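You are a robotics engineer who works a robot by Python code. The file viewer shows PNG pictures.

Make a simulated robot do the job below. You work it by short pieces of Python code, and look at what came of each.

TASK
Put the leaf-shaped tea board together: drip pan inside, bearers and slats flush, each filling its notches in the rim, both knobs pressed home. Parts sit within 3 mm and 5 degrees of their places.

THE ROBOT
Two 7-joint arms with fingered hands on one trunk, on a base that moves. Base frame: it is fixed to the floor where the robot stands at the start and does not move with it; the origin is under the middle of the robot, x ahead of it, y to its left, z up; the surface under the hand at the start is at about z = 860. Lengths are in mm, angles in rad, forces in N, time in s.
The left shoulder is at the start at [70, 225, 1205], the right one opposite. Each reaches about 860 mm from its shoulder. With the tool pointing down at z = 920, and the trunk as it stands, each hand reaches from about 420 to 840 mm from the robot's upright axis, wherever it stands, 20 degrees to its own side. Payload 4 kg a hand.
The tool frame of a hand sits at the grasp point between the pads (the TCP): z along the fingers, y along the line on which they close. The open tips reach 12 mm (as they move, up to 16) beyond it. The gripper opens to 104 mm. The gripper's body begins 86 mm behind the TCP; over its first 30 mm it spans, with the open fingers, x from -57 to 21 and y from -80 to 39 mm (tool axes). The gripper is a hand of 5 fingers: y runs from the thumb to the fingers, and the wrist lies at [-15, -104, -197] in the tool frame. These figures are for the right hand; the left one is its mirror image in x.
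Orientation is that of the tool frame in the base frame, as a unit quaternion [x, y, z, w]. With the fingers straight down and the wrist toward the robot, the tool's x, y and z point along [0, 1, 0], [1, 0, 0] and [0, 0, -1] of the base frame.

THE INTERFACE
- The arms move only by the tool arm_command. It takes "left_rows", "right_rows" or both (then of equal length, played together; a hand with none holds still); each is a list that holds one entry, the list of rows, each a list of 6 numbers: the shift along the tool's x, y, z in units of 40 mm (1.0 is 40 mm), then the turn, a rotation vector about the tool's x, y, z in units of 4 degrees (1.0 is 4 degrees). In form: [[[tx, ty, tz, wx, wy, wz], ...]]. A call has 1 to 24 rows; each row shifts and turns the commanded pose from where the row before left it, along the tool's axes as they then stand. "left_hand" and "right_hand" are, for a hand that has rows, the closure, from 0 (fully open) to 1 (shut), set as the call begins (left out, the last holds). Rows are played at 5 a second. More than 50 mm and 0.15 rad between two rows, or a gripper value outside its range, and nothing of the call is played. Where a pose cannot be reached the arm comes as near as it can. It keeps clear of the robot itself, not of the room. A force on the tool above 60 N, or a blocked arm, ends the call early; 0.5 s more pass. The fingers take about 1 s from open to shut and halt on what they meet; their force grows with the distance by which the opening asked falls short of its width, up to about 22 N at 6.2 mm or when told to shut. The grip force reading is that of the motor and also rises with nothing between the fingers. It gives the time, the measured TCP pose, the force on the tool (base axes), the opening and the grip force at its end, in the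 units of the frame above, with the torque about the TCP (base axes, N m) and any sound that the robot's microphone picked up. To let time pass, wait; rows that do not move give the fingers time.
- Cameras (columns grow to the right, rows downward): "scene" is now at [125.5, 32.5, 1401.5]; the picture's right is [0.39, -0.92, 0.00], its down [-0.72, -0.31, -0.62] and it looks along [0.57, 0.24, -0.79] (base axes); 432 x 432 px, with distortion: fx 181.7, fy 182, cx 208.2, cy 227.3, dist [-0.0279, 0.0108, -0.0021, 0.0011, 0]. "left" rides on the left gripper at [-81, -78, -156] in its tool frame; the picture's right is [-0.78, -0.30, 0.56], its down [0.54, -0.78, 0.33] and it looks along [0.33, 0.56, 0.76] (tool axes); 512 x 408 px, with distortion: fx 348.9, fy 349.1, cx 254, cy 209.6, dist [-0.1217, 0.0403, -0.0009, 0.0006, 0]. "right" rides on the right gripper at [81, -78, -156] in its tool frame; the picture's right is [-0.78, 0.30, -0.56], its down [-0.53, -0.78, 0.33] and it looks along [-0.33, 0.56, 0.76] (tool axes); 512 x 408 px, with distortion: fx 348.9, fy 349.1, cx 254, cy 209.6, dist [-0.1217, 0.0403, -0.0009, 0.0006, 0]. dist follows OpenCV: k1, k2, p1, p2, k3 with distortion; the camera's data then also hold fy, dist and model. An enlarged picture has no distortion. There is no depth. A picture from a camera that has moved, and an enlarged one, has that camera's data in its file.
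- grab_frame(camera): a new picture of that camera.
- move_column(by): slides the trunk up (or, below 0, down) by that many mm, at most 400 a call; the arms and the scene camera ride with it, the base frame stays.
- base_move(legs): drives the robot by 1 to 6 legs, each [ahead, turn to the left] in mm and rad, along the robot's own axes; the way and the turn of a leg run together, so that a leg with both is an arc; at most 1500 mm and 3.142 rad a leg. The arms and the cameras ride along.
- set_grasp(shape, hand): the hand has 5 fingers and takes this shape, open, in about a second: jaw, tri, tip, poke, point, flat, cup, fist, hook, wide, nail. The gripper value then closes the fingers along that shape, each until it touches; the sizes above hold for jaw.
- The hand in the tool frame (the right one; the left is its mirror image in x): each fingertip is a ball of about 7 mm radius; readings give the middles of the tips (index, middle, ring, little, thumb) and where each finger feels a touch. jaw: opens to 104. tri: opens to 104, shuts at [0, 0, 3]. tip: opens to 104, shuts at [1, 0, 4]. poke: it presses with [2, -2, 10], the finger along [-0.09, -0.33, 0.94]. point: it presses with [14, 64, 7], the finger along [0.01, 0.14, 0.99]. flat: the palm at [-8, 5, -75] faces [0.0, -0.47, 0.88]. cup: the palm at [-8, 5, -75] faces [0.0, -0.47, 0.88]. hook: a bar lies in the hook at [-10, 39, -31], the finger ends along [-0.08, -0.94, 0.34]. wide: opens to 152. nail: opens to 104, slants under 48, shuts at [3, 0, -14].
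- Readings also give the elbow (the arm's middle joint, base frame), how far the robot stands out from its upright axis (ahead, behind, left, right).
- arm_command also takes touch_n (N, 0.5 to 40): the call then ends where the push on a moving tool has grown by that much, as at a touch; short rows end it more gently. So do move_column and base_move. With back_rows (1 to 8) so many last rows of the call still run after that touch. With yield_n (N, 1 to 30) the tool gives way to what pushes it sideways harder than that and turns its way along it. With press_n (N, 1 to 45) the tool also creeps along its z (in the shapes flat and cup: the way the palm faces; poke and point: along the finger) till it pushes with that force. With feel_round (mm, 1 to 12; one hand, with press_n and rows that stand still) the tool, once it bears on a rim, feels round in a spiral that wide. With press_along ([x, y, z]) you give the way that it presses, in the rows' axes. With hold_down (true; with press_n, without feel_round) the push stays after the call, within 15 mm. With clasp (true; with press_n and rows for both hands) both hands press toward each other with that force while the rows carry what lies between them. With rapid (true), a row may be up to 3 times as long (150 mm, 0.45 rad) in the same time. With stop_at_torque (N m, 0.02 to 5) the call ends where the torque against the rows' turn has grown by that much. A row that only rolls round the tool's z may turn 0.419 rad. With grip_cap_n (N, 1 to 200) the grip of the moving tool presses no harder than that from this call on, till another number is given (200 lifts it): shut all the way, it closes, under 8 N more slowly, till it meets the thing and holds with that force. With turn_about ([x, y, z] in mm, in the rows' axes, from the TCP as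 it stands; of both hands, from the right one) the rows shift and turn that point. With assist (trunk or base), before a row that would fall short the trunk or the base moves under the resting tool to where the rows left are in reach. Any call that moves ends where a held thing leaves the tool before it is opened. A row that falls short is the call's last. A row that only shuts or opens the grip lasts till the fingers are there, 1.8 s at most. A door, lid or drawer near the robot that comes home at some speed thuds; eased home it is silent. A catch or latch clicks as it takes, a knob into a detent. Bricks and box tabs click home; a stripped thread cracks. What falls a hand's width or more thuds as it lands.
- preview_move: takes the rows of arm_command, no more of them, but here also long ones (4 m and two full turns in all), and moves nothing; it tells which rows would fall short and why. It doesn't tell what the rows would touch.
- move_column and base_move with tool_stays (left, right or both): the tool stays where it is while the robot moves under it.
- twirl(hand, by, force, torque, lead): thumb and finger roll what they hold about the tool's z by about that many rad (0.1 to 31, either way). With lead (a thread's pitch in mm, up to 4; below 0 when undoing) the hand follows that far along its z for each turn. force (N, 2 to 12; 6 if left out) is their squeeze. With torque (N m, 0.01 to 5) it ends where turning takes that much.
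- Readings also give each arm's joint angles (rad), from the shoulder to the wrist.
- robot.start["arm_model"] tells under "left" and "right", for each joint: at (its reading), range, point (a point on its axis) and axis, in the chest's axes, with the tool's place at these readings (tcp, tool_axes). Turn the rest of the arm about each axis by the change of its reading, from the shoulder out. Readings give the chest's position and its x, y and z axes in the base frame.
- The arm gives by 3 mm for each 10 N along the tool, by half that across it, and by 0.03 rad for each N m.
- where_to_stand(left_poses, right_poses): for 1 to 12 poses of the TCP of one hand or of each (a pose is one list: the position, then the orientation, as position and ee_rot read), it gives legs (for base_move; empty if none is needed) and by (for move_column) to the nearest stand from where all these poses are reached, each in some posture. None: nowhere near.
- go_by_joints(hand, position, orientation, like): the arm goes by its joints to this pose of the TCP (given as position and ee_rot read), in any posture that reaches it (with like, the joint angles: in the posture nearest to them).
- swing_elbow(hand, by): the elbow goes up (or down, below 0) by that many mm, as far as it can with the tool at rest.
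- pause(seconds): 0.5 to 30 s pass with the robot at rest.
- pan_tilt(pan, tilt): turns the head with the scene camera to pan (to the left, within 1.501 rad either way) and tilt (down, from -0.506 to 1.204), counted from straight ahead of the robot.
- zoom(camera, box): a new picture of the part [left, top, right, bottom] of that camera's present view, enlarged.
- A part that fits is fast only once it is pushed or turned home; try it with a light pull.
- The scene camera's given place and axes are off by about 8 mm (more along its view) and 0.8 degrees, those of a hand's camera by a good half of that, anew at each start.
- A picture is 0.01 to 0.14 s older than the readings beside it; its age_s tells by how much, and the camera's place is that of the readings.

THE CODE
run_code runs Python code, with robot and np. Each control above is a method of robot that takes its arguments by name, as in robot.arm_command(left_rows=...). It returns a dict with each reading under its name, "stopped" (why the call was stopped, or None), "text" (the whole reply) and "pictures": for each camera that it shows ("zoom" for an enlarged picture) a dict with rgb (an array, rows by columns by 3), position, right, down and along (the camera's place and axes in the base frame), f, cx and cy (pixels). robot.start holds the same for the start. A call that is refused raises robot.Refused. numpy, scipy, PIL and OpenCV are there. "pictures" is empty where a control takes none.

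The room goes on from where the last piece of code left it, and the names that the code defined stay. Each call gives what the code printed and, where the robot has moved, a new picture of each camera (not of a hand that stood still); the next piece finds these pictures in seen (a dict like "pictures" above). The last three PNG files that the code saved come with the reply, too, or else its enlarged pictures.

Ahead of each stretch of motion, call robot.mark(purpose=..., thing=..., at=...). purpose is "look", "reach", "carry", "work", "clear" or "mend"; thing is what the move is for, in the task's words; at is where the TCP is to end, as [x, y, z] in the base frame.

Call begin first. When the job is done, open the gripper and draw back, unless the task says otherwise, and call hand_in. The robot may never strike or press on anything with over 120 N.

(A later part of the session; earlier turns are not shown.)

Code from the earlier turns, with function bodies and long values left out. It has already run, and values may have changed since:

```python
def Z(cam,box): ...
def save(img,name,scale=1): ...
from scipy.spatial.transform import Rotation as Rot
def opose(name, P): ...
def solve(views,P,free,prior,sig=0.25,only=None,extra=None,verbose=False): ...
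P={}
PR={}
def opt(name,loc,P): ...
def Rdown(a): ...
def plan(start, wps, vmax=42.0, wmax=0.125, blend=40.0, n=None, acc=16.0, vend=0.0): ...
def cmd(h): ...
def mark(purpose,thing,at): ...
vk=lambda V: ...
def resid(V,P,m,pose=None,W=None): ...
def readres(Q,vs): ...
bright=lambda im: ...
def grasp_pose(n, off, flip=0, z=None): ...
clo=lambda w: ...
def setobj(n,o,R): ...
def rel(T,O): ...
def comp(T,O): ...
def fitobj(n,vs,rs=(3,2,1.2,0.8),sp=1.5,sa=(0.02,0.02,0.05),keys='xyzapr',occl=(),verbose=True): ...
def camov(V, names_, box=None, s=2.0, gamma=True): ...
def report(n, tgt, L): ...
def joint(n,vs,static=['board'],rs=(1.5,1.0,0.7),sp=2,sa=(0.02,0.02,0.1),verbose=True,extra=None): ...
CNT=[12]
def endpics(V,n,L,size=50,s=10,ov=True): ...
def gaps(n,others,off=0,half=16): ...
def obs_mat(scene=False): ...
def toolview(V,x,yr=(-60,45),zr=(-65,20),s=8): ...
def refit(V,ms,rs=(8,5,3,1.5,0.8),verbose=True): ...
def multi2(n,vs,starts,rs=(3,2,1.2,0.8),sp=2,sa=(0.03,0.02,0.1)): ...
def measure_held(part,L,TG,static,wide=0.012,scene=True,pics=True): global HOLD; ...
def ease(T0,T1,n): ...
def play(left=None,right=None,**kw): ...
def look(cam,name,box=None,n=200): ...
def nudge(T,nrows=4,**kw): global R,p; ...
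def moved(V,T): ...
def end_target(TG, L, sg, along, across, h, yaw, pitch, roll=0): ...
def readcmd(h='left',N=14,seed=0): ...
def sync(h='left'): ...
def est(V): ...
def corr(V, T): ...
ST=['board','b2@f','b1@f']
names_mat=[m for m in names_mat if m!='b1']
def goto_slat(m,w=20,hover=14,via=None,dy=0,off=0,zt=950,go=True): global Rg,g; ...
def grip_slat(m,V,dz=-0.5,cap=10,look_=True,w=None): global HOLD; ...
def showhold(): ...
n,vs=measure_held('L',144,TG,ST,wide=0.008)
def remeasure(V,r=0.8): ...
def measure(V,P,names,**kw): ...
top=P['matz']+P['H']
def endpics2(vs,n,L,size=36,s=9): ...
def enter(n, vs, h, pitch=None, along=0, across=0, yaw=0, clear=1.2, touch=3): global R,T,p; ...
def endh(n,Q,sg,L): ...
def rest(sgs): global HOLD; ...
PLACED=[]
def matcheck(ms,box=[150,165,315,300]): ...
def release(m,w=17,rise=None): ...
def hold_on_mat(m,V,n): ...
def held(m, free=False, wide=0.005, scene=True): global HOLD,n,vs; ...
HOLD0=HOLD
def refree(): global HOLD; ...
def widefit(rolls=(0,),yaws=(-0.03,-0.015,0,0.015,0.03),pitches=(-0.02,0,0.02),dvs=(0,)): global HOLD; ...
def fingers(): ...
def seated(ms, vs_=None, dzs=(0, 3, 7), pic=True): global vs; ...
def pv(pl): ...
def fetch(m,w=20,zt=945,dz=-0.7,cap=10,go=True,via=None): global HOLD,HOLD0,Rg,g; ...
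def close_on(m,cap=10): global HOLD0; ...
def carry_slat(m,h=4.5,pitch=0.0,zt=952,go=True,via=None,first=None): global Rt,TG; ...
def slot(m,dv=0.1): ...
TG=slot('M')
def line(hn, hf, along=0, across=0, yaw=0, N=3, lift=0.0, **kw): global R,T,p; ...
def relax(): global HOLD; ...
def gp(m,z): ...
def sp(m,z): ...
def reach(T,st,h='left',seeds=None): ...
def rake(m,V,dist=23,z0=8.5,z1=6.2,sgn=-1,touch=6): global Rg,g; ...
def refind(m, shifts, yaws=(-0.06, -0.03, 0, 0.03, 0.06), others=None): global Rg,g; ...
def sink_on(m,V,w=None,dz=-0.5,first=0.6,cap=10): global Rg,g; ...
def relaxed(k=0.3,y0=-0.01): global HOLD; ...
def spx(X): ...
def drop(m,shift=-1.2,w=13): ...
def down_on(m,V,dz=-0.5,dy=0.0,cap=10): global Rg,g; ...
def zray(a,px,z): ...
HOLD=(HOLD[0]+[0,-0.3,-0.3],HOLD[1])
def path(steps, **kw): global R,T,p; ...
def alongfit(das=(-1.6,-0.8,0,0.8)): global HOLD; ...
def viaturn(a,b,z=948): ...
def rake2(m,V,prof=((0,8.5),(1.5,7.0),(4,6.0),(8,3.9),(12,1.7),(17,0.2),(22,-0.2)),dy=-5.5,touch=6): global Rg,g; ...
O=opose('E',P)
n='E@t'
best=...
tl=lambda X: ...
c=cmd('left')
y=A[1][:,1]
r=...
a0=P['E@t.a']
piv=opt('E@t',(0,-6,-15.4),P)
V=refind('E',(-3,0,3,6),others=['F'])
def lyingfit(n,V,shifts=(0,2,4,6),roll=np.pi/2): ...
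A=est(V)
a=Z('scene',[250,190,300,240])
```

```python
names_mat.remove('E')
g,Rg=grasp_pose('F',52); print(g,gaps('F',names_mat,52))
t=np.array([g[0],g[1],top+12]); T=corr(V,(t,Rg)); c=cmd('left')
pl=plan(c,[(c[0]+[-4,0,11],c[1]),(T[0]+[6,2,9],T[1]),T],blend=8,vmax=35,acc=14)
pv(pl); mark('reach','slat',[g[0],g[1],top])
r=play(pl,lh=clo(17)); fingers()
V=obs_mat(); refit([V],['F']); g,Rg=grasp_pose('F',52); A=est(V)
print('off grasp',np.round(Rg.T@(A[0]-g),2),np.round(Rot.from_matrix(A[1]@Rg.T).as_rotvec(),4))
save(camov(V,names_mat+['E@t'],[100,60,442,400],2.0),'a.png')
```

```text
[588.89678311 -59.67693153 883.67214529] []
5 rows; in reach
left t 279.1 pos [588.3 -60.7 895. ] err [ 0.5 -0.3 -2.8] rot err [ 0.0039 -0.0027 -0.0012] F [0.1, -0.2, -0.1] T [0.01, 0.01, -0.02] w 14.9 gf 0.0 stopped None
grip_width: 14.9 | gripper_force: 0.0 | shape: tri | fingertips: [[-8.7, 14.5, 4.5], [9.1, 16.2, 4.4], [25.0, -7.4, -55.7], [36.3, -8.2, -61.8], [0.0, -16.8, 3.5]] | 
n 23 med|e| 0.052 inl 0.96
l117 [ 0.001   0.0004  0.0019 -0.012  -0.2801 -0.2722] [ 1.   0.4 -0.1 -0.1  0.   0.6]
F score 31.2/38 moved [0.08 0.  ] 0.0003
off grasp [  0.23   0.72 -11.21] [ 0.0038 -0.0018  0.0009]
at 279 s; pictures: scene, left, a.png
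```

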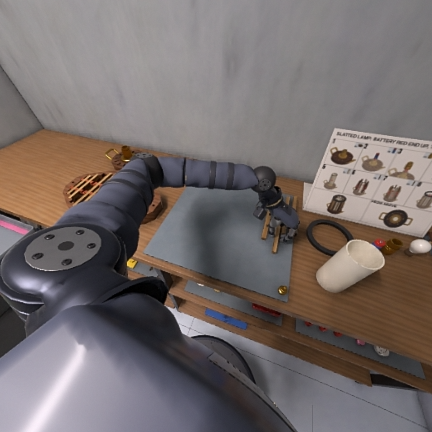

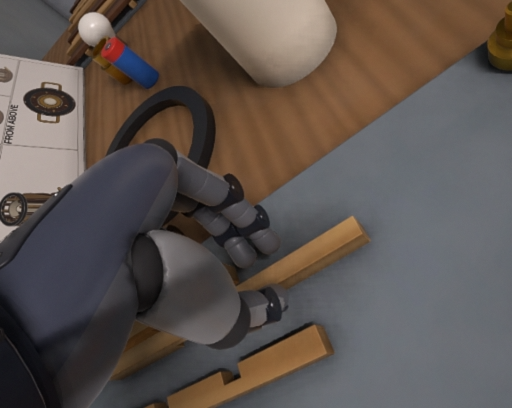

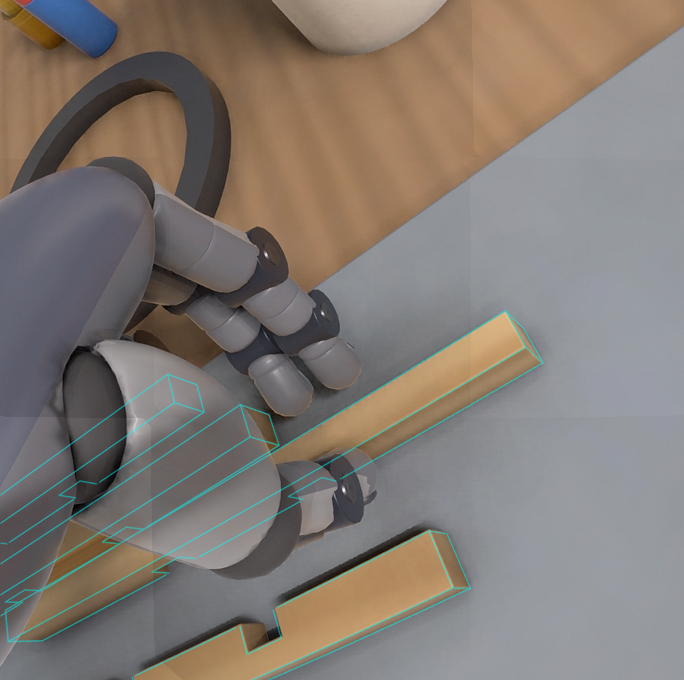

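```python
def down_on(m,V,dz=-0.5,dy=0.0,cap=10,off=0):
    global g,Rg
    g,Rg=grasp_pose(m,off); t=g+dy*Rg[:,1]; t[2]=top+dz
    T=corr(V,(t,Rg)); mark('reach','slat',t)
    r=play(plan(cmd('left'),[T],vmax=5,acc=4),touch_n=5)
    if r['stopped']: sync(); return None,None
    return close_on(m,cap)
V,n=down_on('F',V,dz=-0.8,dy=0.5,off=52)
save(camov(V,[n,'G','H','E@t'],[100,60,442,400],2.0),'a.png')
```

```text
left t 280.3 pos [589.4 -60.4 882.8] err [ 1.9 -0.2 -2.9] rot err [ 0.0077 -0.0025 -0.0004] F [0.0, 0.1, 0.6] T [0.01, -0.02, 0.0] w 14.9 gf 0.1 stopped None
left t 281.4 pos [589.4 -60.4 882.8] err [ 1.9 -0.2 -2.9] rot err [ 0.0077 -0.0025 -0.0004] F [0.8, 0.0, 0.1] T [0.0, 0.01, 0.02] w 5.9 gf 9.9 stopped None
grip_width: 5.9 | gripper_force: 9.9 | shape: tri | fingertips: [[-9.5, 9.8, 4.5], [7.9, 11.0, 4.0], [24.9, -7.6, -59.1], [35.9, -8.0, -65.1], [0.4, -12.6, 3.2]] | touch: [[-8.8, 4.8, 4.4], [8.6, 6.4, 4.6], -, -, [-0.4, -5.6, 2.4]]
[] tool-cmd [ 1.74  0.75 -2.51]
score 26.4/31 hold [51.86  2.16 -0.39] yaw,pitch,roll [-0.0391 -0.001  -0.0246]
at 281 s; pictures: scene, left, a.png
```

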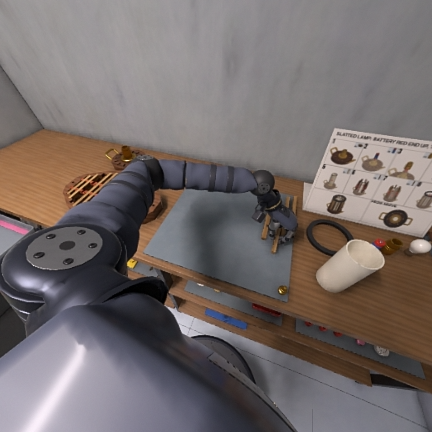

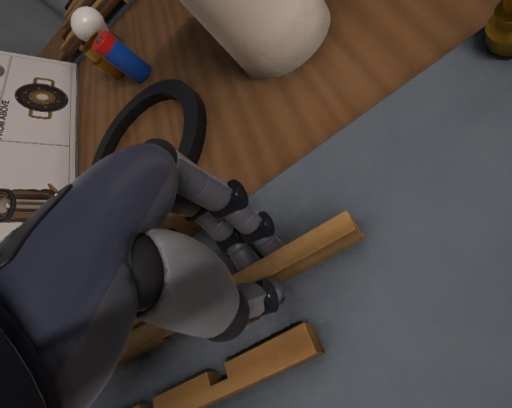

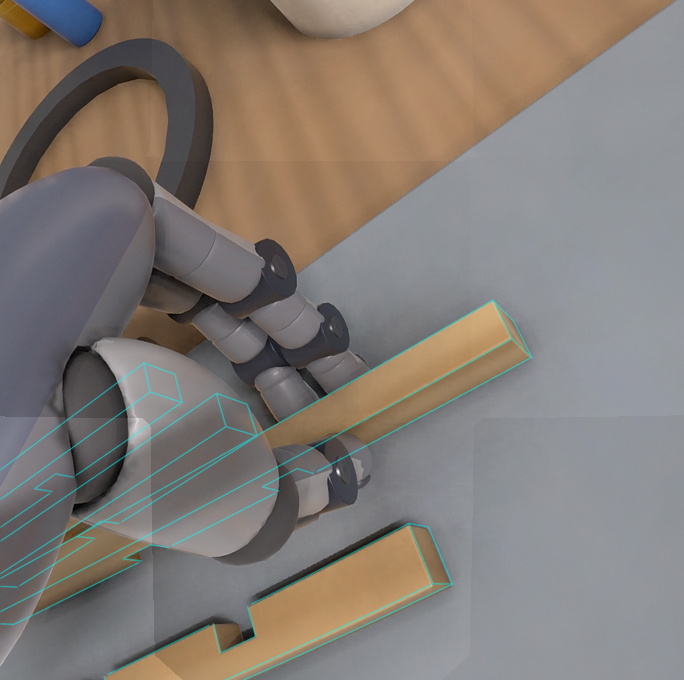

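```python
p,R=cmd('left'); mark('carry','slat',p+[0,8,45])
r=play([(p+[0,0,5],R),(p+[0,0,16],R),(p+[0,3,32],R),(p+[0,8,45],R)]); fingers()
i=CNT[0];CNT[0]+=1; V=look('left','l%d'%i); solve([],P,vk(V),PR,extra=lambda Q:readres(Q,[V]))
O=comp(est(V),HOLD); nn='F@%d'%i; setobj(nn,*O)
save(camov(V,[nn],[100,60,442,400],2.0),'a.png')
S=robot.grab_frame(camera='scene')['pictures']['scene']; u,v=spx(O[0]); a=Z('scene',[int(u-36),int(v-40),int(u+36),int(v+32)]); im=np.ascontiguousarray(bright(a['rgb']))
import cv2
def zpx(a,X):
    d=np.array(X)-a['position']; return (a['cx']+a['f']*(d@a['right'])/(d@a['along']),a['cy']+a['f']*(d@a['down'])/(d@a['along']))
for s in (-108,108): cv2.circle(im,tuple(int(round(t)) for t in zpx(a,opt(nn,(s,0,0),P))),3,(255,0,0),1)
save(im,'b.png',2)
```

```text
left t 282.7 pos [589.6 -52.7 927.9] err [ 2.1 -0.5 -2.8] rot err [ 0.0077 -0.0025 -0.0004] F [0.5, 0.0, 0.0] T [0.02, 0.0, 0.0] w 5.3 gf 10.5 stopped None
grip_width: 5.3 | gripper_force: 10.5 | shape: tri | fingertips: [[-8.8, 9.9, 4.7], [7.9, 11.0, 4.0], [25.6, -4.7, -65.3], [37.2, -5.6, -70.8], [0.4, -12.6, 3.2]] | touch: [[-8.7, 5.5, 4.4], [8.9, 6.5, 4.2], -, -, [0.8, -6.0, 3.0]]
at 283 s; pictures: scene, left, a.png, b.png
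```

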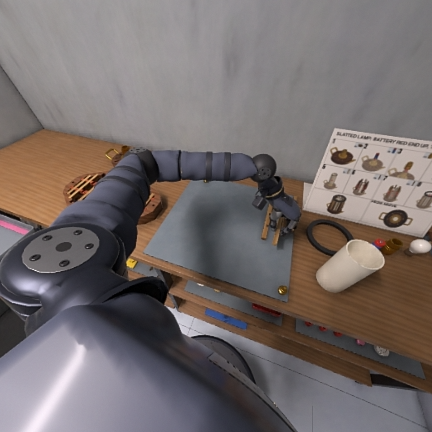

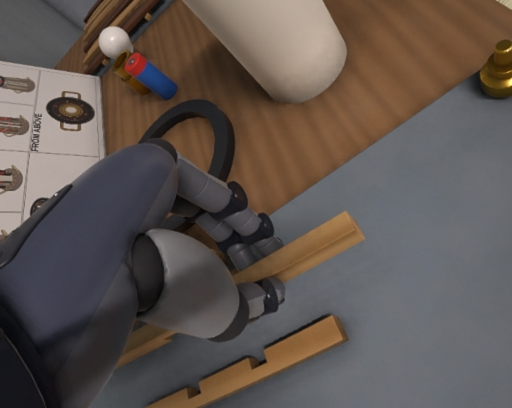

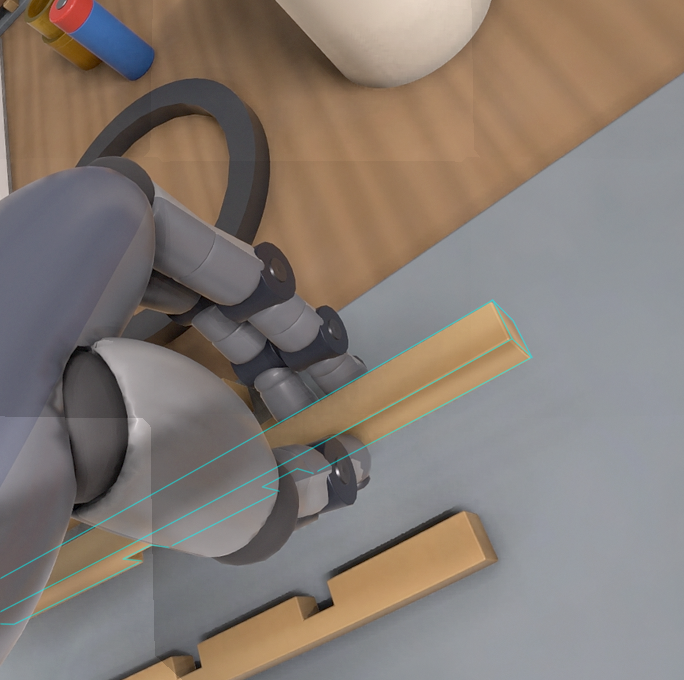

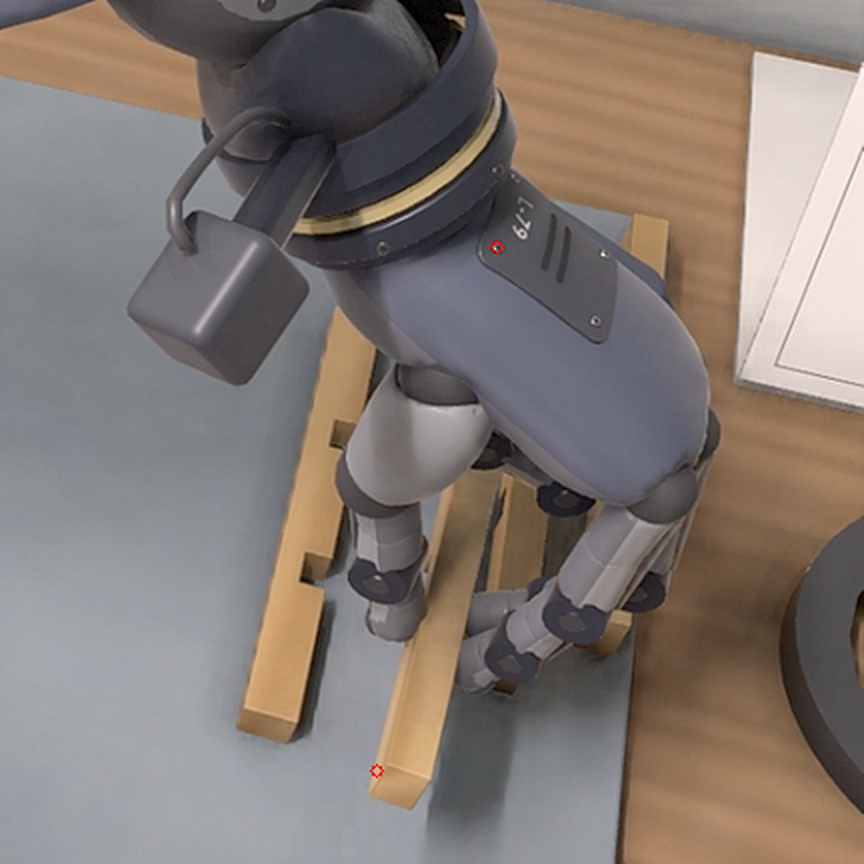

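```python
p,R=cmd('left')
r=carry_slat('F',h=8,pitch=0.01,zt=950,first=[(p+[0,25,18],R)],via=viaturn(p,slot('F')[0]+[52,0,0],952))
if r is not None: e=held('F')
```

```text
29 rows; in reach
left t 289.5 pos [580.3 578.1 928.1] err [-0.5 -0.6  0.4] rot err [ 0.0056 -0.0009  0.001 ] F [0.9, 0.2, -0.7] T [0.01, 0.0, 0.04] w 4.6 gf 10.0 stopped None
left_fingertips: [[-8.8, 9.9, 4.7], [8.6, 9.8, 4.6], [25.3, -3.5, -65.0], [37.2, -5.6, -70.8], [0.4, -12.6, 3.2]]
left_touch: [[-9.0, 5.3, 3.6], [7.8, 6.1, 4.6], -, -, [-0.8, -6.4, 2.7]] [1.131, 1.616, -1.408, 1.499, 0.967, -1.527, 1.948]
F@120 score 80/118 [('l120', 37, 0.03), ('s120', 88, 0.11)] sd yaw 0.0015 pitch 0.0018
 -x end (along, across, bottom height) [ 0.19 -2.98  4.67]  +x end [0.13 0.83 7.63]  yaw,pitch,roll [ 0.0177 -0.0137 -0.0059]
 hold vs grasp [ 0.4  -0.93  1.42] [ 0.0146 -0.0225 -0.0108] tool-cmd [ 0.82 -0.01 -0.15] [ 0.0049 -0.0009  0.0031]
at 289 s; pictures: scene, left, a.png
```

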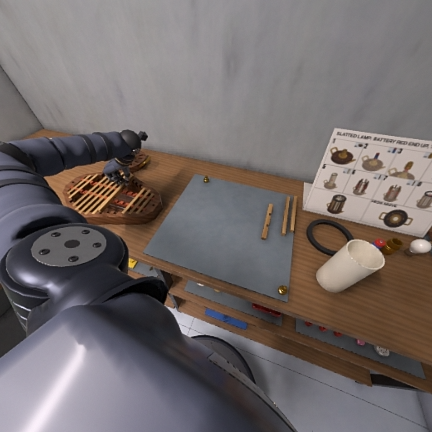

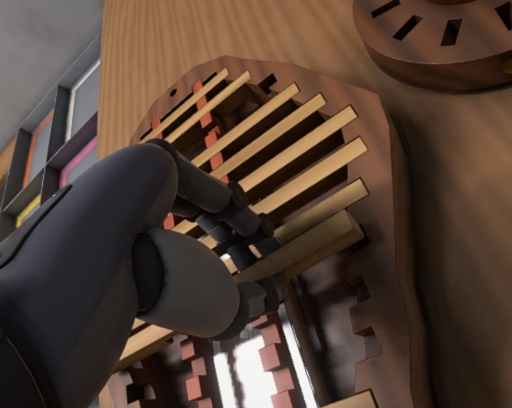

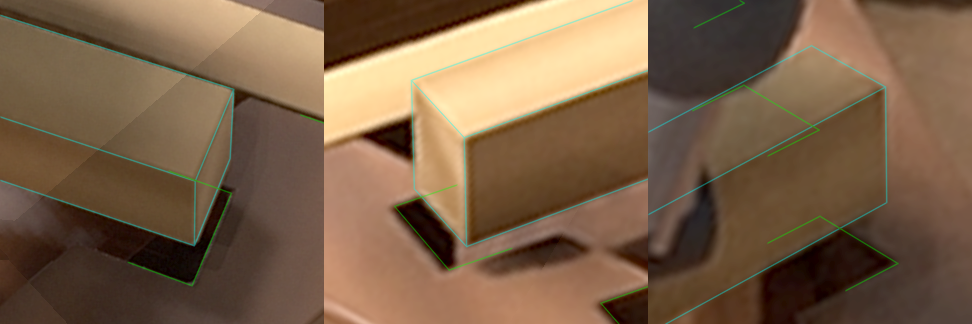

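```python
r=line(4.8,1.3,along=-0.9,across=0.15,N=3)
e=held('F'); moved(vs[0],T)
```

```text
left t 290.5 pos [579.  580.3 922.2] err [-1.2  1.4 -0.8] rot err [-0.     -0.0009 -0.003 ] F [0.4, -0.1, 0.4] T [-0.01, 0.0, 0.03] w 4.4 gf 10.2 stopped None
F@121 score 68/113 [('l121', 33, 0.19), ('s121', 87, 0.09)] sd yaw 0.0022 pitch 0.0025
 -x end (along, across, bottom height) [-0.98  0.8   0.03]  +x end [-0.99  2.13  0.97]  yaw,pitch,roll [ 0.0061 -0.0044  0.0109]
 hold vs grasp [-0.06 -0.48  3.67] [ 0.0232 -0.0444  0.0039] tool-cmd [ 0.03  0.45 -0.52] [0.0007 0.0002 0.0007]
moved [-1.36  0.72 -5.04] [ 0.0015  0.0313 -0.02  ] asked [-0.59  0.22 -4.67] [ 0.0056  0.03   -0.0177]
at 291 s; pictures: scene, left, a.png
```

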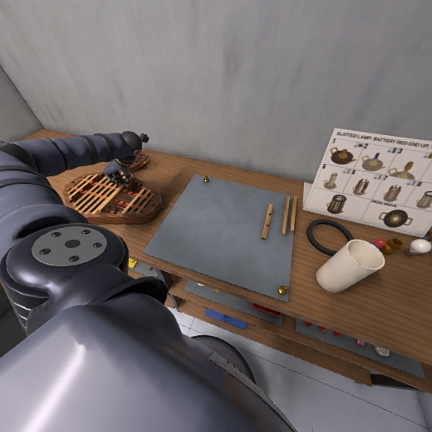

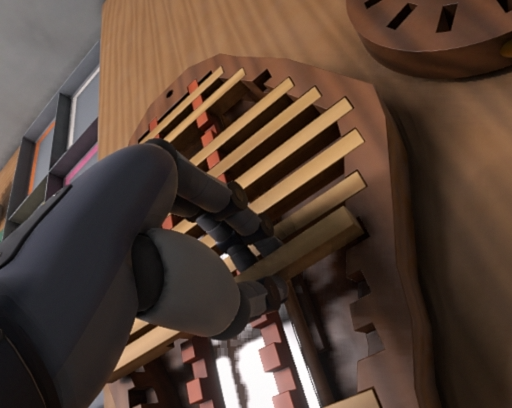

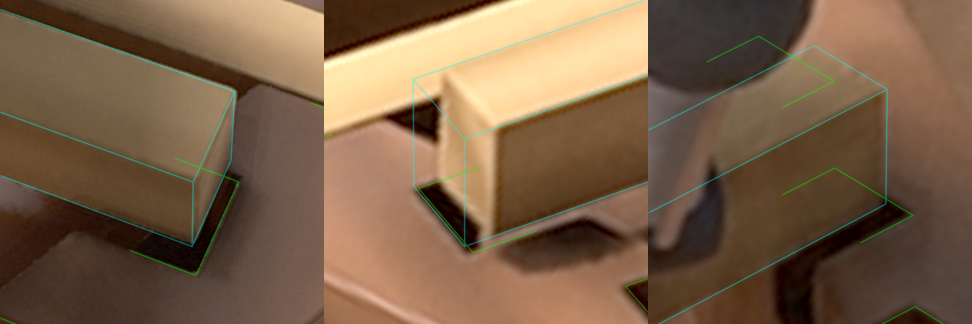

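```python
fingers()
def handfit(yaws=(-0.04,-0.02,0,0.02,0.04),pitches=(-0.04,-0.02,0,0.02,0.04)):
    # wide search, turning about the grip
    global HOLD
    st=ST+PLACED; O=opose(n,P); L=P[n.split('@')[0]+'.L']; best=None; c=est(vs[0])[0]+[0,0,-4]
    for dy in yaws:
      for dp in pitches:
        Q=Rot.from_rotvec(O[1]@np.array([0,dp,dy])).as_matrix(); setobj(n,c+Q@(O[0]-c),Q@O[1]); fitobj(n,vs,rs=(2,1.2,0.7),verbose=False,sa=(0.03,0.03,0.1))
        e=np.concatenate([resid(V,P,q) for V in vs for q in V['meas'] if q['name']==n]); sc=float(np.exp(-(e/0.2)**2).sum())
        if best is None or sc>best[0]: best=(sc,len(e),opose(n,P))
    setobj(n,*best[2]); joint(n,vs,static=st,rs=(0.7,),verbose=False); HOLD=rel(est(vs[0]),opose(n,P)); print('score %.0f/%d'%best[:2])
    print(' hold vs grasp',np.round(HOLD[0]-HOLD0[0],2),np.round(Rot.from_matrix(HOLD0[1].T@HOLD[1]).as_euler('ZYX'),4))
    save(np.concatenate([endpics(vs[0],n,L,36,9)[:,324:]]+[endpics(V,n,L,36,9) for V in vs[1:]],1),'a.png')
    return report(n,TG,L)
e=handfit()
```

```text
grip_width: 4.4 | gripper_force: 10.2 | shape: tri | fingertips: [[-8.8, 9.9, 4.7], [8.6, 9.8, 4.6], [25.3, -3.5, -65.0], [37.2, -5.6, -70.8], [-1.4, -13.4, 2.5]] | touch: [[-8.6, 4.9, 5.3], [8.5, 5.0, 4.7], -, -, [-1.1, -7.6, 3.7]]
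score 87/125
 hold vs grasp [-0.16 -3.11  1.14] [ 0.0558 -0.0135  0.0005]
 -x end (along, across, bottom height) [-1.1  -5.47  5.75]  +x end [-1.33  2.92  0.09]  yaw,pitch,roll [0.0389 0.0262 0.0088]
at 291 s; pictures: a.png
```

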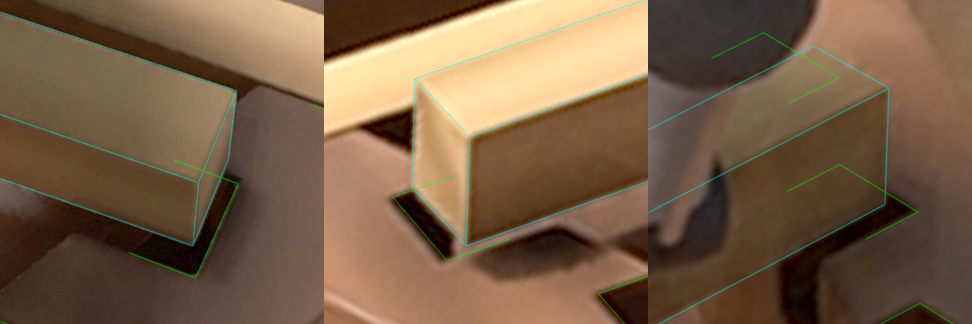

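```python
r=line(5.5,2.0,along=-0.9,across=0.15,yaw=0.008,N=3,lift=0.6)
fingers()
e=held('F'); moved(vs[0],T)
```

```text
left t 291.6 pos [581.8 579.1 924.8] err [1.4 0.3 0.5] rot err [0.0019 0.0018 0.0057] F [-0.1, 0.2, -0.5] T [0.02, -0.04, -0.03] w 4.1 gf 9.7 stopped None
grip_width: 4.1 | gripper_force: 9.7 | shape: tri | fingertips: [[-8.8, 9.9, 4.7], [8.4, 10.3, 3.5], [25.3, -3.5, -65.0], [37.2, -5.6, -70.8], [-1.4, -13.4, 2.5]] | touch: [[-9.3, 5.2, 5.1], [8.7, 5.0, 4.4], -, -, [-1.3, -6.0, 3.8]]
F@122 score 90/123 [('l122', 40, 0.03), ('s122', 88, 0.1)] sd yaw 0.0015 pitch 0.0018
 -x end (along, across, bottom height) [-0.48 -0.8   5.75]  +x end [-0.51  0.47  2.83]  yaw,pitch,roll [0.0059 0.0135 0.0044]
 hold vs grasp [ 0.12 -2.71  1.4 ] [ 0.0478 -0.0179  0.003 ] tool-cmd [ 0.68 -0.    0.16] [0.0027 0.0019 0.0065]
moved [ 0.85 -0.53  2.04] [-0.0066 -0.0085 -0.0248] asked [ 0.21 -0.04  1.35] [-0.0086 -0.0102 -0.0307]
at 292 s; pictures: scene, a.png
```

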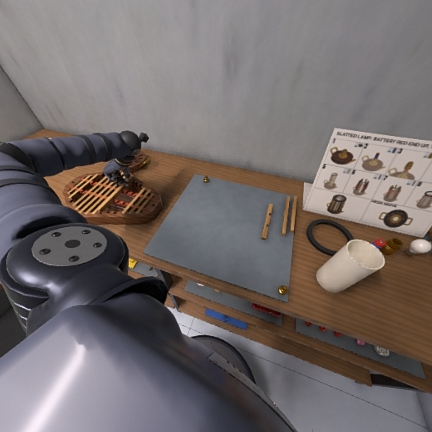

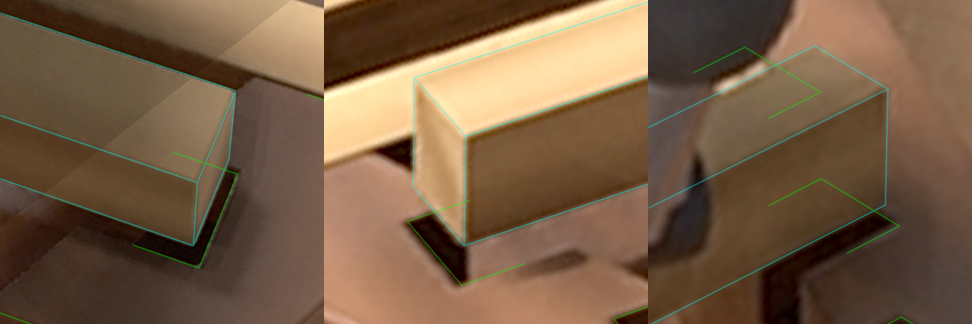

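```python
r=path([(-0.3,-0.15,-1.5,0,0.001),(-0.3,-0.15,-3.0,0,0.002),(-0.3,-0.15,-4.1,0,0.003)],touch_n=2.5)
e=held('F'); moved(vs[0],T)
```

```text
left t 292.5 pos [581.5 579.7 920.7] err [1.3 1.  0.6] rot err [ 0.0041 -0.0031  0.0057] F [0.8, 0.4, 3.0] T [-0.04, 0.0, -0.03] w 5.3 gf 9.9 stopped None
F@123 score 86/122 [('l123', 38, 0.04), ('s123', 93, 0.11)] sd yaw 0.0016 pitch 0.0020
 -x end (along, across, bottom height) [-1.15  3.84  1.  ]  +x end [-1.22 -1.44  0.09]  yaw,pitch,roll [-0.0245  0.0042 -0.0225]
 hold vs grasp [ 0.44 -0.71  1.4 ] [ 0.017  -0.0259 -0.0233] tool-cmd [ 0.45 -0.06  0.67] [ 0.0034 -0.0024  0.007 ]
moved [-0.51 -0.2  -3.74] [ 0.0004 -0.0013  0.0005] asked [-0.28 -0.15 -4.26] [-0.     0.003  0.   ]
at 293 s; pictures: scene, left, a.png
```

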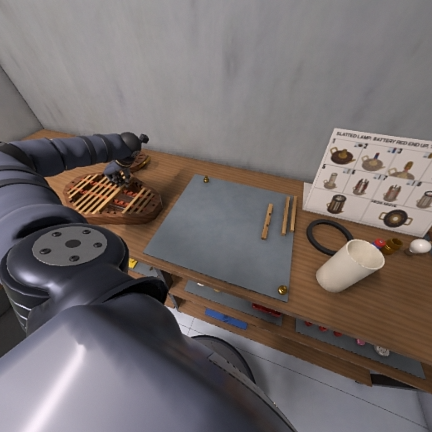

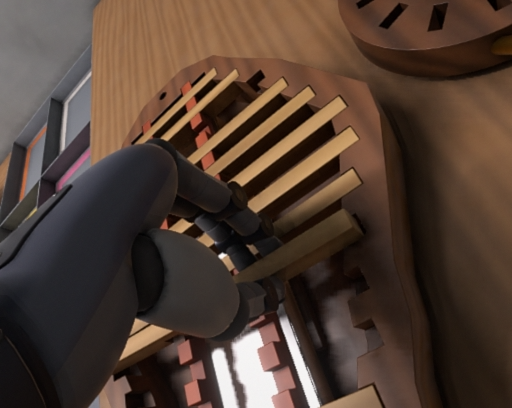

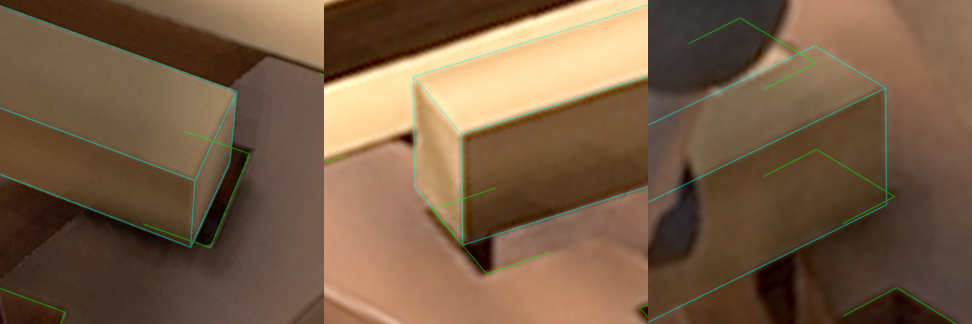

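```python
r=path([(0,-0.15,0.9,0.005,0.006),(0,-0.3,1.4,0.012,0.011),(0,-0.35,1.4,0.019,0.012),(0,-0.3,1.0,0.021,0.013)],touch_n=4)
fingers()
e=held('F'); moved(vs[0],T)
```

```text
left t 293.5 pos [581.5 580.  920.6] err [1.3 0.5 0.2] rot err [-0.0011 -0.0064  0.0009] F [0.7, -0.4, 1.2] T [-0.01, -0.06, 0.0] w 5.4 gf 9.7 stopped None
grip_width: 5.4 | gripper_force: 9.7 | shape: tri | fingertips: [[-8.8, 9.9, 4.7], [8.7, 11.4, 3.5], [25.3, -3.5, -65.0], [37.2, -5.6, -70.8], [-0.5, -11.7, 3.6]] | touch: [[-9.5, 5.2, 3.7], [9.3, 6.4, 3.8], -, -, [-0.8, -5.8, 3.2]]
F@124 score 84/120 [('l124', 35, 0.05), ('s124', 91, 0.11)] sd yaw 0.0016 pitch 0.0019
 -x end (along, across, bottom height) [-1.14  4.28  0.95]  +x end [-1.21 -0.99 -0.01]  yaw,pitch,roll [-0.0244  0.0044 -0.0319]
 hold vs grasp [0.52 0.24 2.02] [ 0.0007 -0.0373 -0.0273] tool-cmd [ 0.52 -0.36  0.26] [-0.001  -0.0038  0.0023]
moved [ 0.15  0.48 -0.09] [-0.0046  0.0118  0.0163] asked [0.11 0.8  0.32] [-0.     0.013  0.021]
at 294 s; pictures: scene, a.png
```

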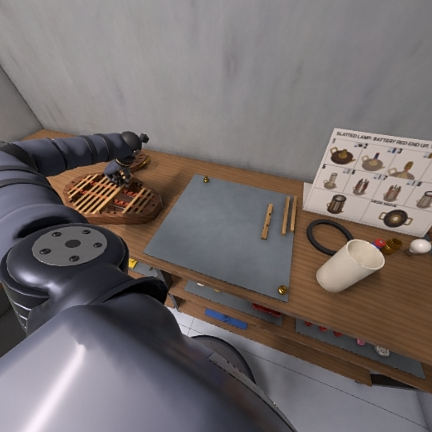

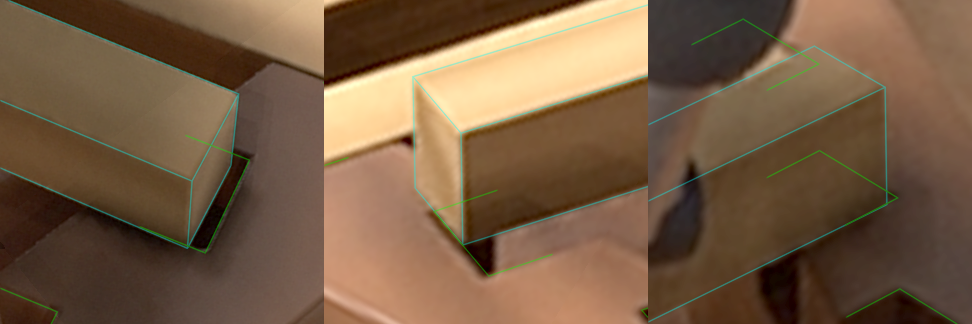

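```python
mark('mend','slat',cmd('left')[0]+[0,0,2.5])
r=path([(0,0,1.5,0.002,0.001),(0,-0.3,3.0,0.005,0.004)])
fingers()
e=held('F'); moved(vs[0],T)
```

```text
left t 294.4 pos [580.7 579.6 922.6] err [ 0.4  0.2 -0.6] rot err [0.0009 0.0015 0.004 ] F [-0.2, -0.2, -0.6] T [0.02, -0.03, -0.03] w 5.4 gf 9.7 stopped None
grip_width: 5.4 | gripper_force: 9.7 | shape: tri | fingertips: [[-8.8, 9.9, 4.7], [8.7, 11.4, 3.5], [25.3, -3.5, -65.0], [37.2, -5.6, -70.8], [-0.5, -11.7, 3.6]] | touch: [[-9.3, 4.7, 3.6], [8.6, 6.4, 3.2], -, -, [-0.3, -7.1, 3.1]]
F@125 score 82/120 [('l125', 34, 0.03), ('s125', 89, 0.08)] sd yaw 0.0015 pitch 0.0018
 -x end (along, across, bottom height) [-1.31  2.7   5.29]  +x end [-1.38 -0.17  0.71]  yaw,pitch,roll [-0.0133  0.0212 -0.0218]
 hold vs grasp [ 0.46 -0.11  1.83] [ 0.006  -0.0293 -0.0206] tool-cmd [ 0.49 -0.21 -0.65] [0.0021 0.001  0.0031]
moved [0.01 0.12 1.88] [0.0033 0.0087 0.0058] asked [ 0.04 -0.04  2.79] [-0.     0.004  0.005]
at 294 s; pictures: scene, a.png
```

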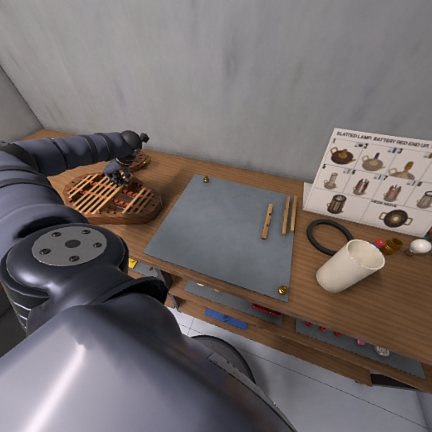

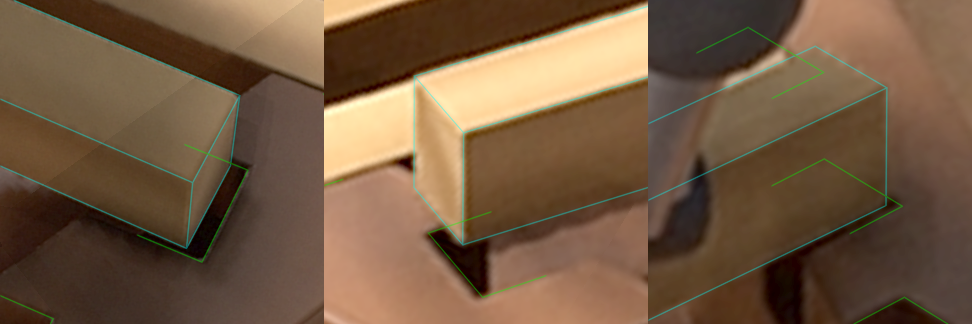

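```python
mark('carry','slat',cmd('left')[0]+[0,0,-9])
r=path([(0,-1.05,0.2,0.013,0,0.018),(0.1,-1.05,-1.0,0.013,0,0.018),(0.1,-1.05,-2.2,0.013,0,0.018)],touch_n=2.5)
e=held('F'); moved(vs[0],T)
```

```text
left t 295.3 pos [581.  578.1 920. ] err [ 0.6 -0.8 -1. ] rot err [-0.0005 -0.0051  0.0044] F [0.3, 0.7, 0.1] T [0.0, 0.0, 0.0] w 5.5 gf 9.7 stopped None
F@126 score 85/118 [('l126', 36, 0.03), ('s126', 89, 0.1)] sd yaw 0.0015 pitch 0.0019
 -x end (along, across, bottom height) [-0.71  0.83  0.81]  +x end [-0.72 -0.26 -0.42]  yaw,pitch,roll [-0.005   0.0057 -0.0022]
 hold vs grasp [ 0.52 -0.08  2.2 ] [ 0.0002 -0.0404 -0.0166] tool-cmd [ 0.86 -0.25 -0.65] [ 0.0002 -0.0037  0.0039]
moved [ 0.47 -0.57 -2.2 ] [ 0.0158 -0.0046  0.0138] asked [ 0.11 -0.49 -2.21] [ 0.018 -0.     0.013]
at 295 s; pictures: scene, a.png
```

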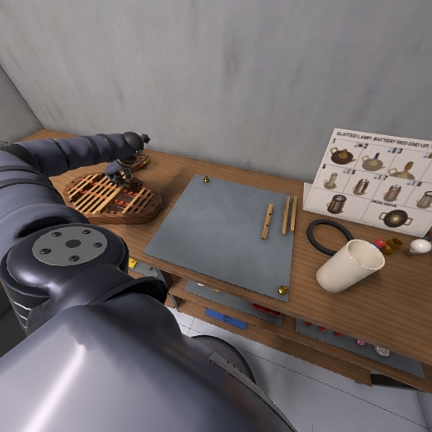

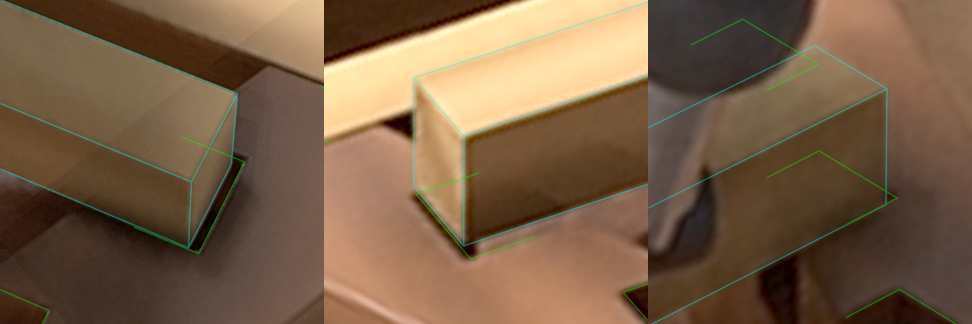

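```python
r=path([(0.15,0.05,0.9,0.003,0.002),(0.35,0.1,0.9,0.006,0.003),(0.35,0.1,-0.3,0.006,0.003),(0.35,0.1,-1.5,0.006,0.003)],touch_n=2.5)
e=held('F'); moved(vs[0],T)
```

```text
left t 296.4 pos [581.4 579.2 917.9] err [ 0.7 -0.1 -1.4] rot err [-0.0024 -0.0022  0.0027] F [-0.6, -0.3, -0.5] T [-0.01, 0.0, 0.02] w 5.8 gf 10.4 stopped None
F@127 score 81/117 [('l127', 36, 0.05), ('s127', 87, 0.09)] sd yaw 0.0016 pitch 0.0020
 -x end (along, across, bottom height) [-0.87  0.69  0.35]  +x end [-0.88  0.52 -1.74]  yaw,pitch,roll [-0.0008  0.0097  0.0023]
 hold vs grasp [ 0.41 -0.25  1.96] [-0.0012 -0.0415 -0.0106] tool-cmd [ 0.24  0.02 -0.37] [-0.0013 -0.0018  0.0036]
moved [-0.23  0.71 -1.37] [-0.0014  0.005   0.0057] asked [ 0.37  0.41 -1.66] [0.    0.003 0.006]
at 296 s; pictures: scene, a.png
```

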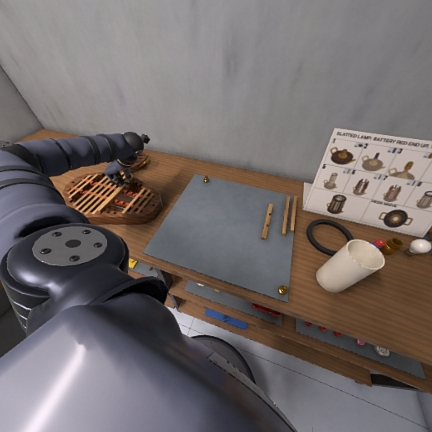

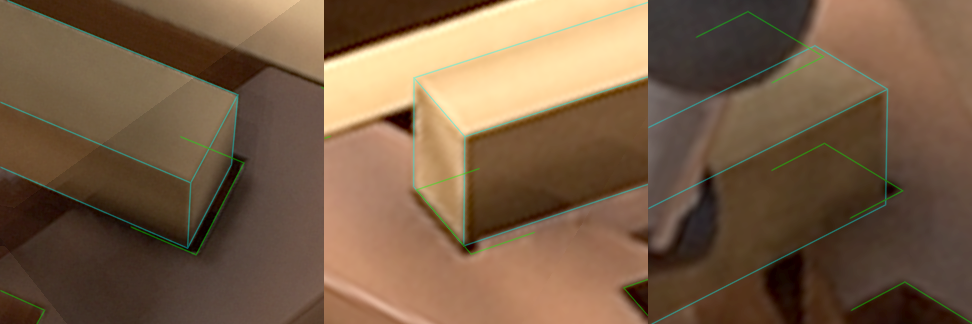

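```python
r=path([(0.8,-0.45,0.1,0.001,0),(0.85,-0.5,-1.0,0.001,-0.003),(0.85,-0.5,-2.2,0.001,-0.007)],touch_n=3)
e=held('F'); moved(vs[0],T)
```

```text
left t 297.3 pos [581.3 579.6 916.5] err [-0.3  0.7 -1. ] rot err [-0.0006 -0.0011 -0.0006] F [0.8, 0.4, 0.0] T [-0.01, -0.04, -0.01] w 5.8 gf 10.3 stopped None
F@128 score 80/116 [('l128', 36, 0.08), ('s128', 86, 0.09)] sd yaw 0.0016 pitch 0.0020
 -x end (along, across, bottom height) [ 0.31  0.13 -4.81]  +x end [ 0.3   0.25 -2.84]  yaw,pitch,roll [ 0.0005 -0.0091  0.0133]
 hold vs grasp [ 0.58 -0.44  2.56] [ 0.0006 -0.0535 -0.0022] tool-cmd [ 0.53  0.06 -0.7 ] [ 0.0012 -0.0014  0.0024]
moved [ 1.09 -0.42 -2.17] [ 0.0025 -0.0067 -0.0003] asked [ 0.8  -0.45 -1.83] [-0.    -0.007  0.001]
at 297 s; pictures: scene, a.png
```

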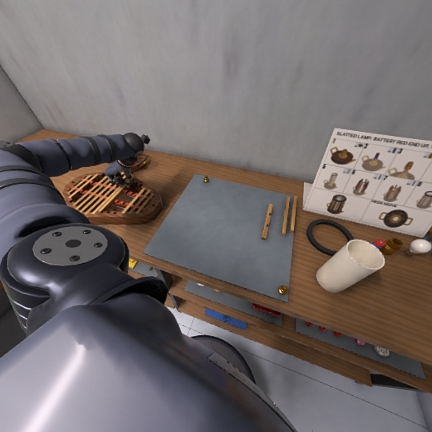

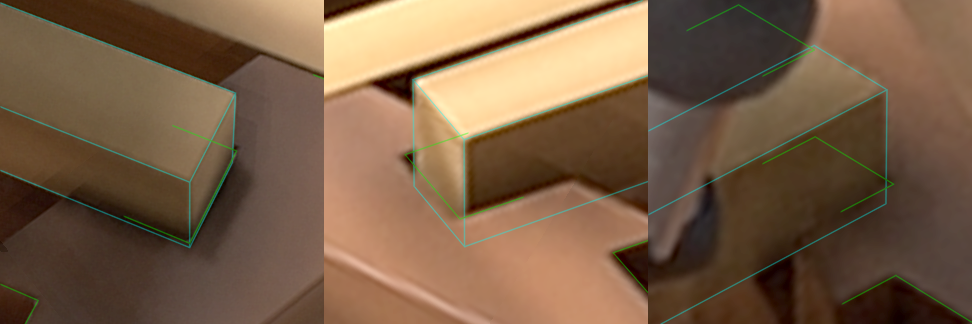

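```python
r=path([(-0.3,0,-1.4,0,0.004),(-0.3,0,-2.8,0,0.008)],touch_n=2.5)
o=drop('F',shift=-0.6)
```

```text
left t 298.0 pos [583.1 578.7 912.8] err [ 1.8 -0.2 -1.5] rot err [-0.0024 -0.0032  0.0017] F [0.0, 0.4, 0.4] T [0.06, -0.02, 0.01] w 5.8 gf 10.0 stopped None
left t 299.9 pos [580.9 578.5 930.7] err [-0.5  0.2  0.4] rot err [-0.0024 -0.0032  0.0017] F [-0.5, -0.6, 0.1] T [-0.02, -0.02, -0.01] w 14.9 gf 0.0 stopped None
grip_width: 14.9 | gripper_force: 0.0 | shape: tri | fingertips: [[-8.6, 12.9, 4.3], [9.0, 13.9, 4.4], [24.7, -6.5, -57.7], [36.7, -7.3, -63.2], [-0.1, -14.8, 2.5]] | 
F score 58/75 top at near end [-0.   0.2  0. ] far end [-0.   0.5  0.3]
at 300 s; pictures: scene, left, a.png
```

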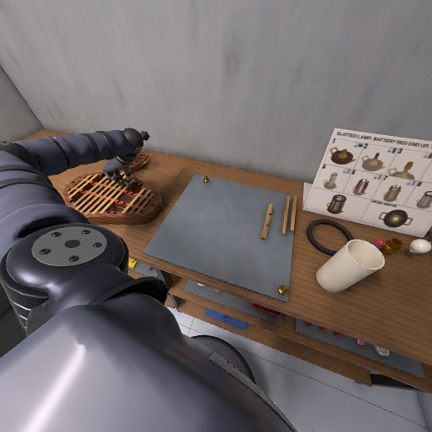

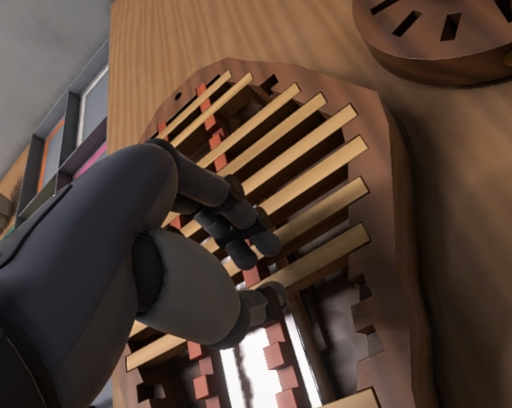

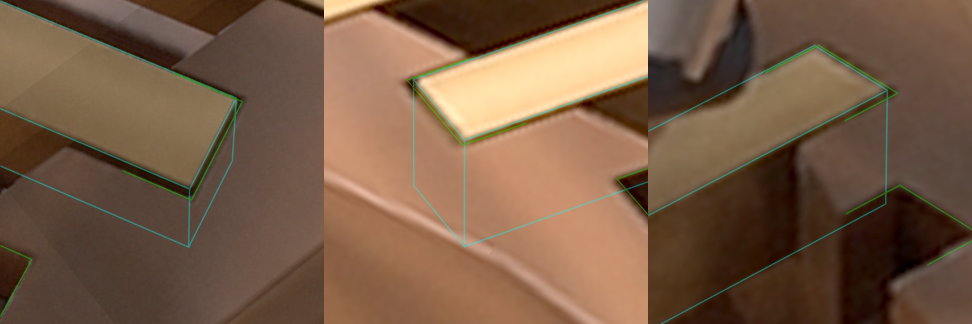

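```python
a0=P['E@t.a']; yv=np.array([-np.sin(a0),np.cos(a0),0]); piv=opt('E@t',(0,-6,-15.4),P); Rg=Rdown(a0+np.pi/2)
t=piv+yv*(-1-17.0); t[2]=top+13; OFF=np.array([1.7,0.5,-2.2]); tc=t-OFF
p,R=cmd('left'); u=tc-p; u[2]=0; u/=np.linalg.norm(u)
pl=plan(cmd('left'),[(np.array([p[0],p[1],945])+u*25,R)]+viaturn(p,tc,945)+[(np.array([tc[0],tc[1],933])-u*12,Rg),(tc,Rg)],blend=30,vmax=45,wmax=0.14,acc=18)
if pv(pl):
    mark('mend','slat',t); r=play(pl,lh=clo(20)); fingers()
    V=obs_mat(); n='E@t'; lyingfit(n,V,shifts=(-2,0,2)); A=est(V)
    for x in (-9,9): print('pivot edge',tl(opt(n,(x,-6,-15.4),P)))
    save(camov(V,[n,'G','H'],[170,60,512,370],2.0),'a.png')
```

```text
27 rows; in reach
left t 306.3 pos [665.4  -3.2 897.7] err [ 2.  -0.3 -1.2] rot err [0.0019 0.0021 0.002 ] F [1.1, -1.1, -0.2] T [-0.02, 0.02, 0.01] w 21.6 gf 0.0 stopped None
grip_width: 21.6 | gripper_force: 0.0 | shape: tri | fingertips: [[-9.4, 16.4, 3.9], [9.3, 16.7, 4.2], [25.2, -7.0, -55.8], [35.9, -8.1, -62.5], [0.0, -18.6, 1.8]] | 
n 17 med|e| 0.042 inl 0.94
l130 [-8.000e-04 -0.000e+00  6.000e-04 -3.602e-01  6.582e-01  2.806e-01] [-0.4  0.2 -0.  -0.1 -0.   0.3]
(14.029248518777914, 18) slid 0.3 yaw -0.002
pivot edge [ 9.1 17.7 29.4]
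pivot edge [-8.9 17.6 29.5]
at 306 s; pictures: scene, left, a.png
```

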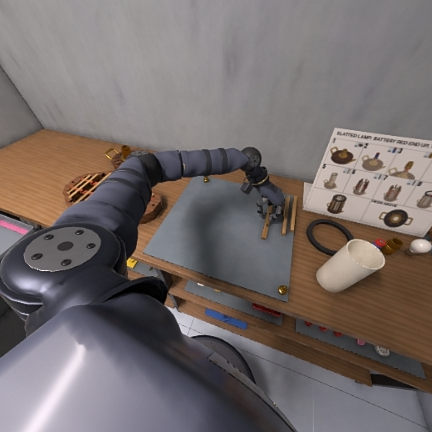

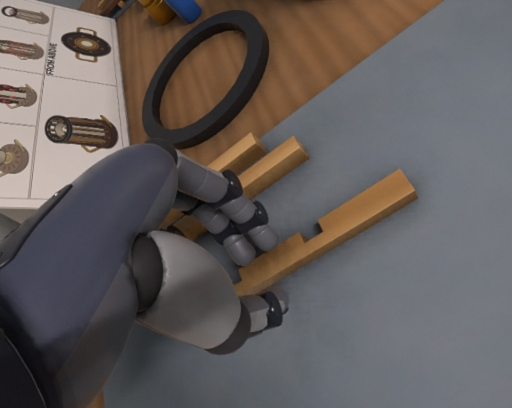

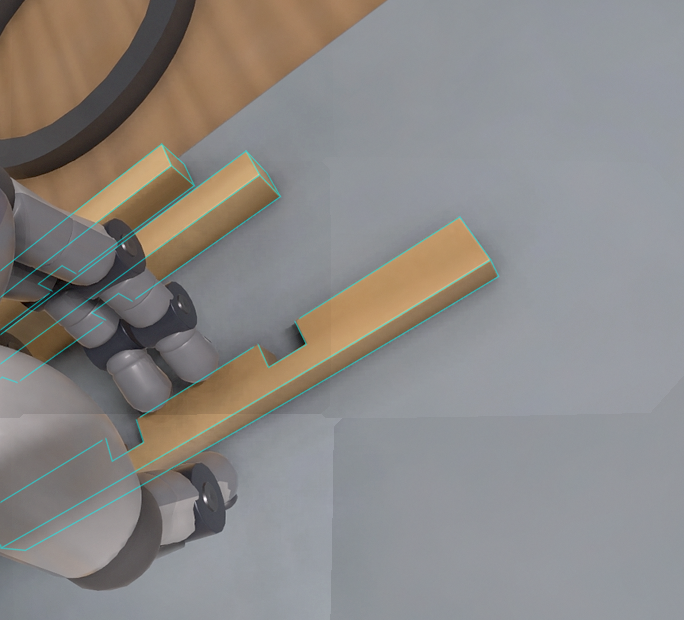

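```python
c=cmd('left'); mark('mend','slat',c[0]+OFF+[0,0,-7])
r=play([(c[0]+[0,0,-z],c[1]) for z in (3,4.8,6.0,7.0,7.8)],touch_n=4)
if r['stopped']: sync()
fingers()
V=obs_mat(); lyingfit(n,V,shifts=(-1,0,1)); A=est(V)
print('pivot edge',tl(opt(n,(0,-6,-15.4),P)),'tool-cmd',np.round(A[0]-cmd('left')[0],2))
a=Z('scene',[250,190,300,240]); save(bright(a['rgb']),'b.png',2)
```

```text
left t 307.4 pos [664.6  -3.2 892.3] err [ 1.2 -0.3  1.2] rot err [-0.002  -0.0001  0.004 ] F [-0.5, -0.3, 2.2] T [-0.04, -0.05, -0.02] w 21.5 gf 0.1 stopped None
grip_width: 21.5 | gripper_force: 0.1 | shape: tri | fingertips: [[-9.4, 16.4, 3.9], [9.1, 16.8, 3.2], [25.2, -7.0, -55.8], [35.9, -8.1, -62.5], [0.0, -18.6, 1.8]] | touch: [-, [13.1, 13.9, 11.4], -, -, -]
n 16 med|e| 0.050 inl 1.00
l131 [ 2.000e-04 -4.000e-04  3.000e-04 -1.104e-01  3.986e-01 -2.525e-01] [ 0.6  0.  -0.5  0.4  0.1  0.4]
(13.913802490793959, 18) slid -0.3 yaw 0.005
pivot edge [-0.2 17.2 23.7] tool-cmd [ 1.69 -0.33  0.83]
at 307 s; pictures: scene, left, b.png
```

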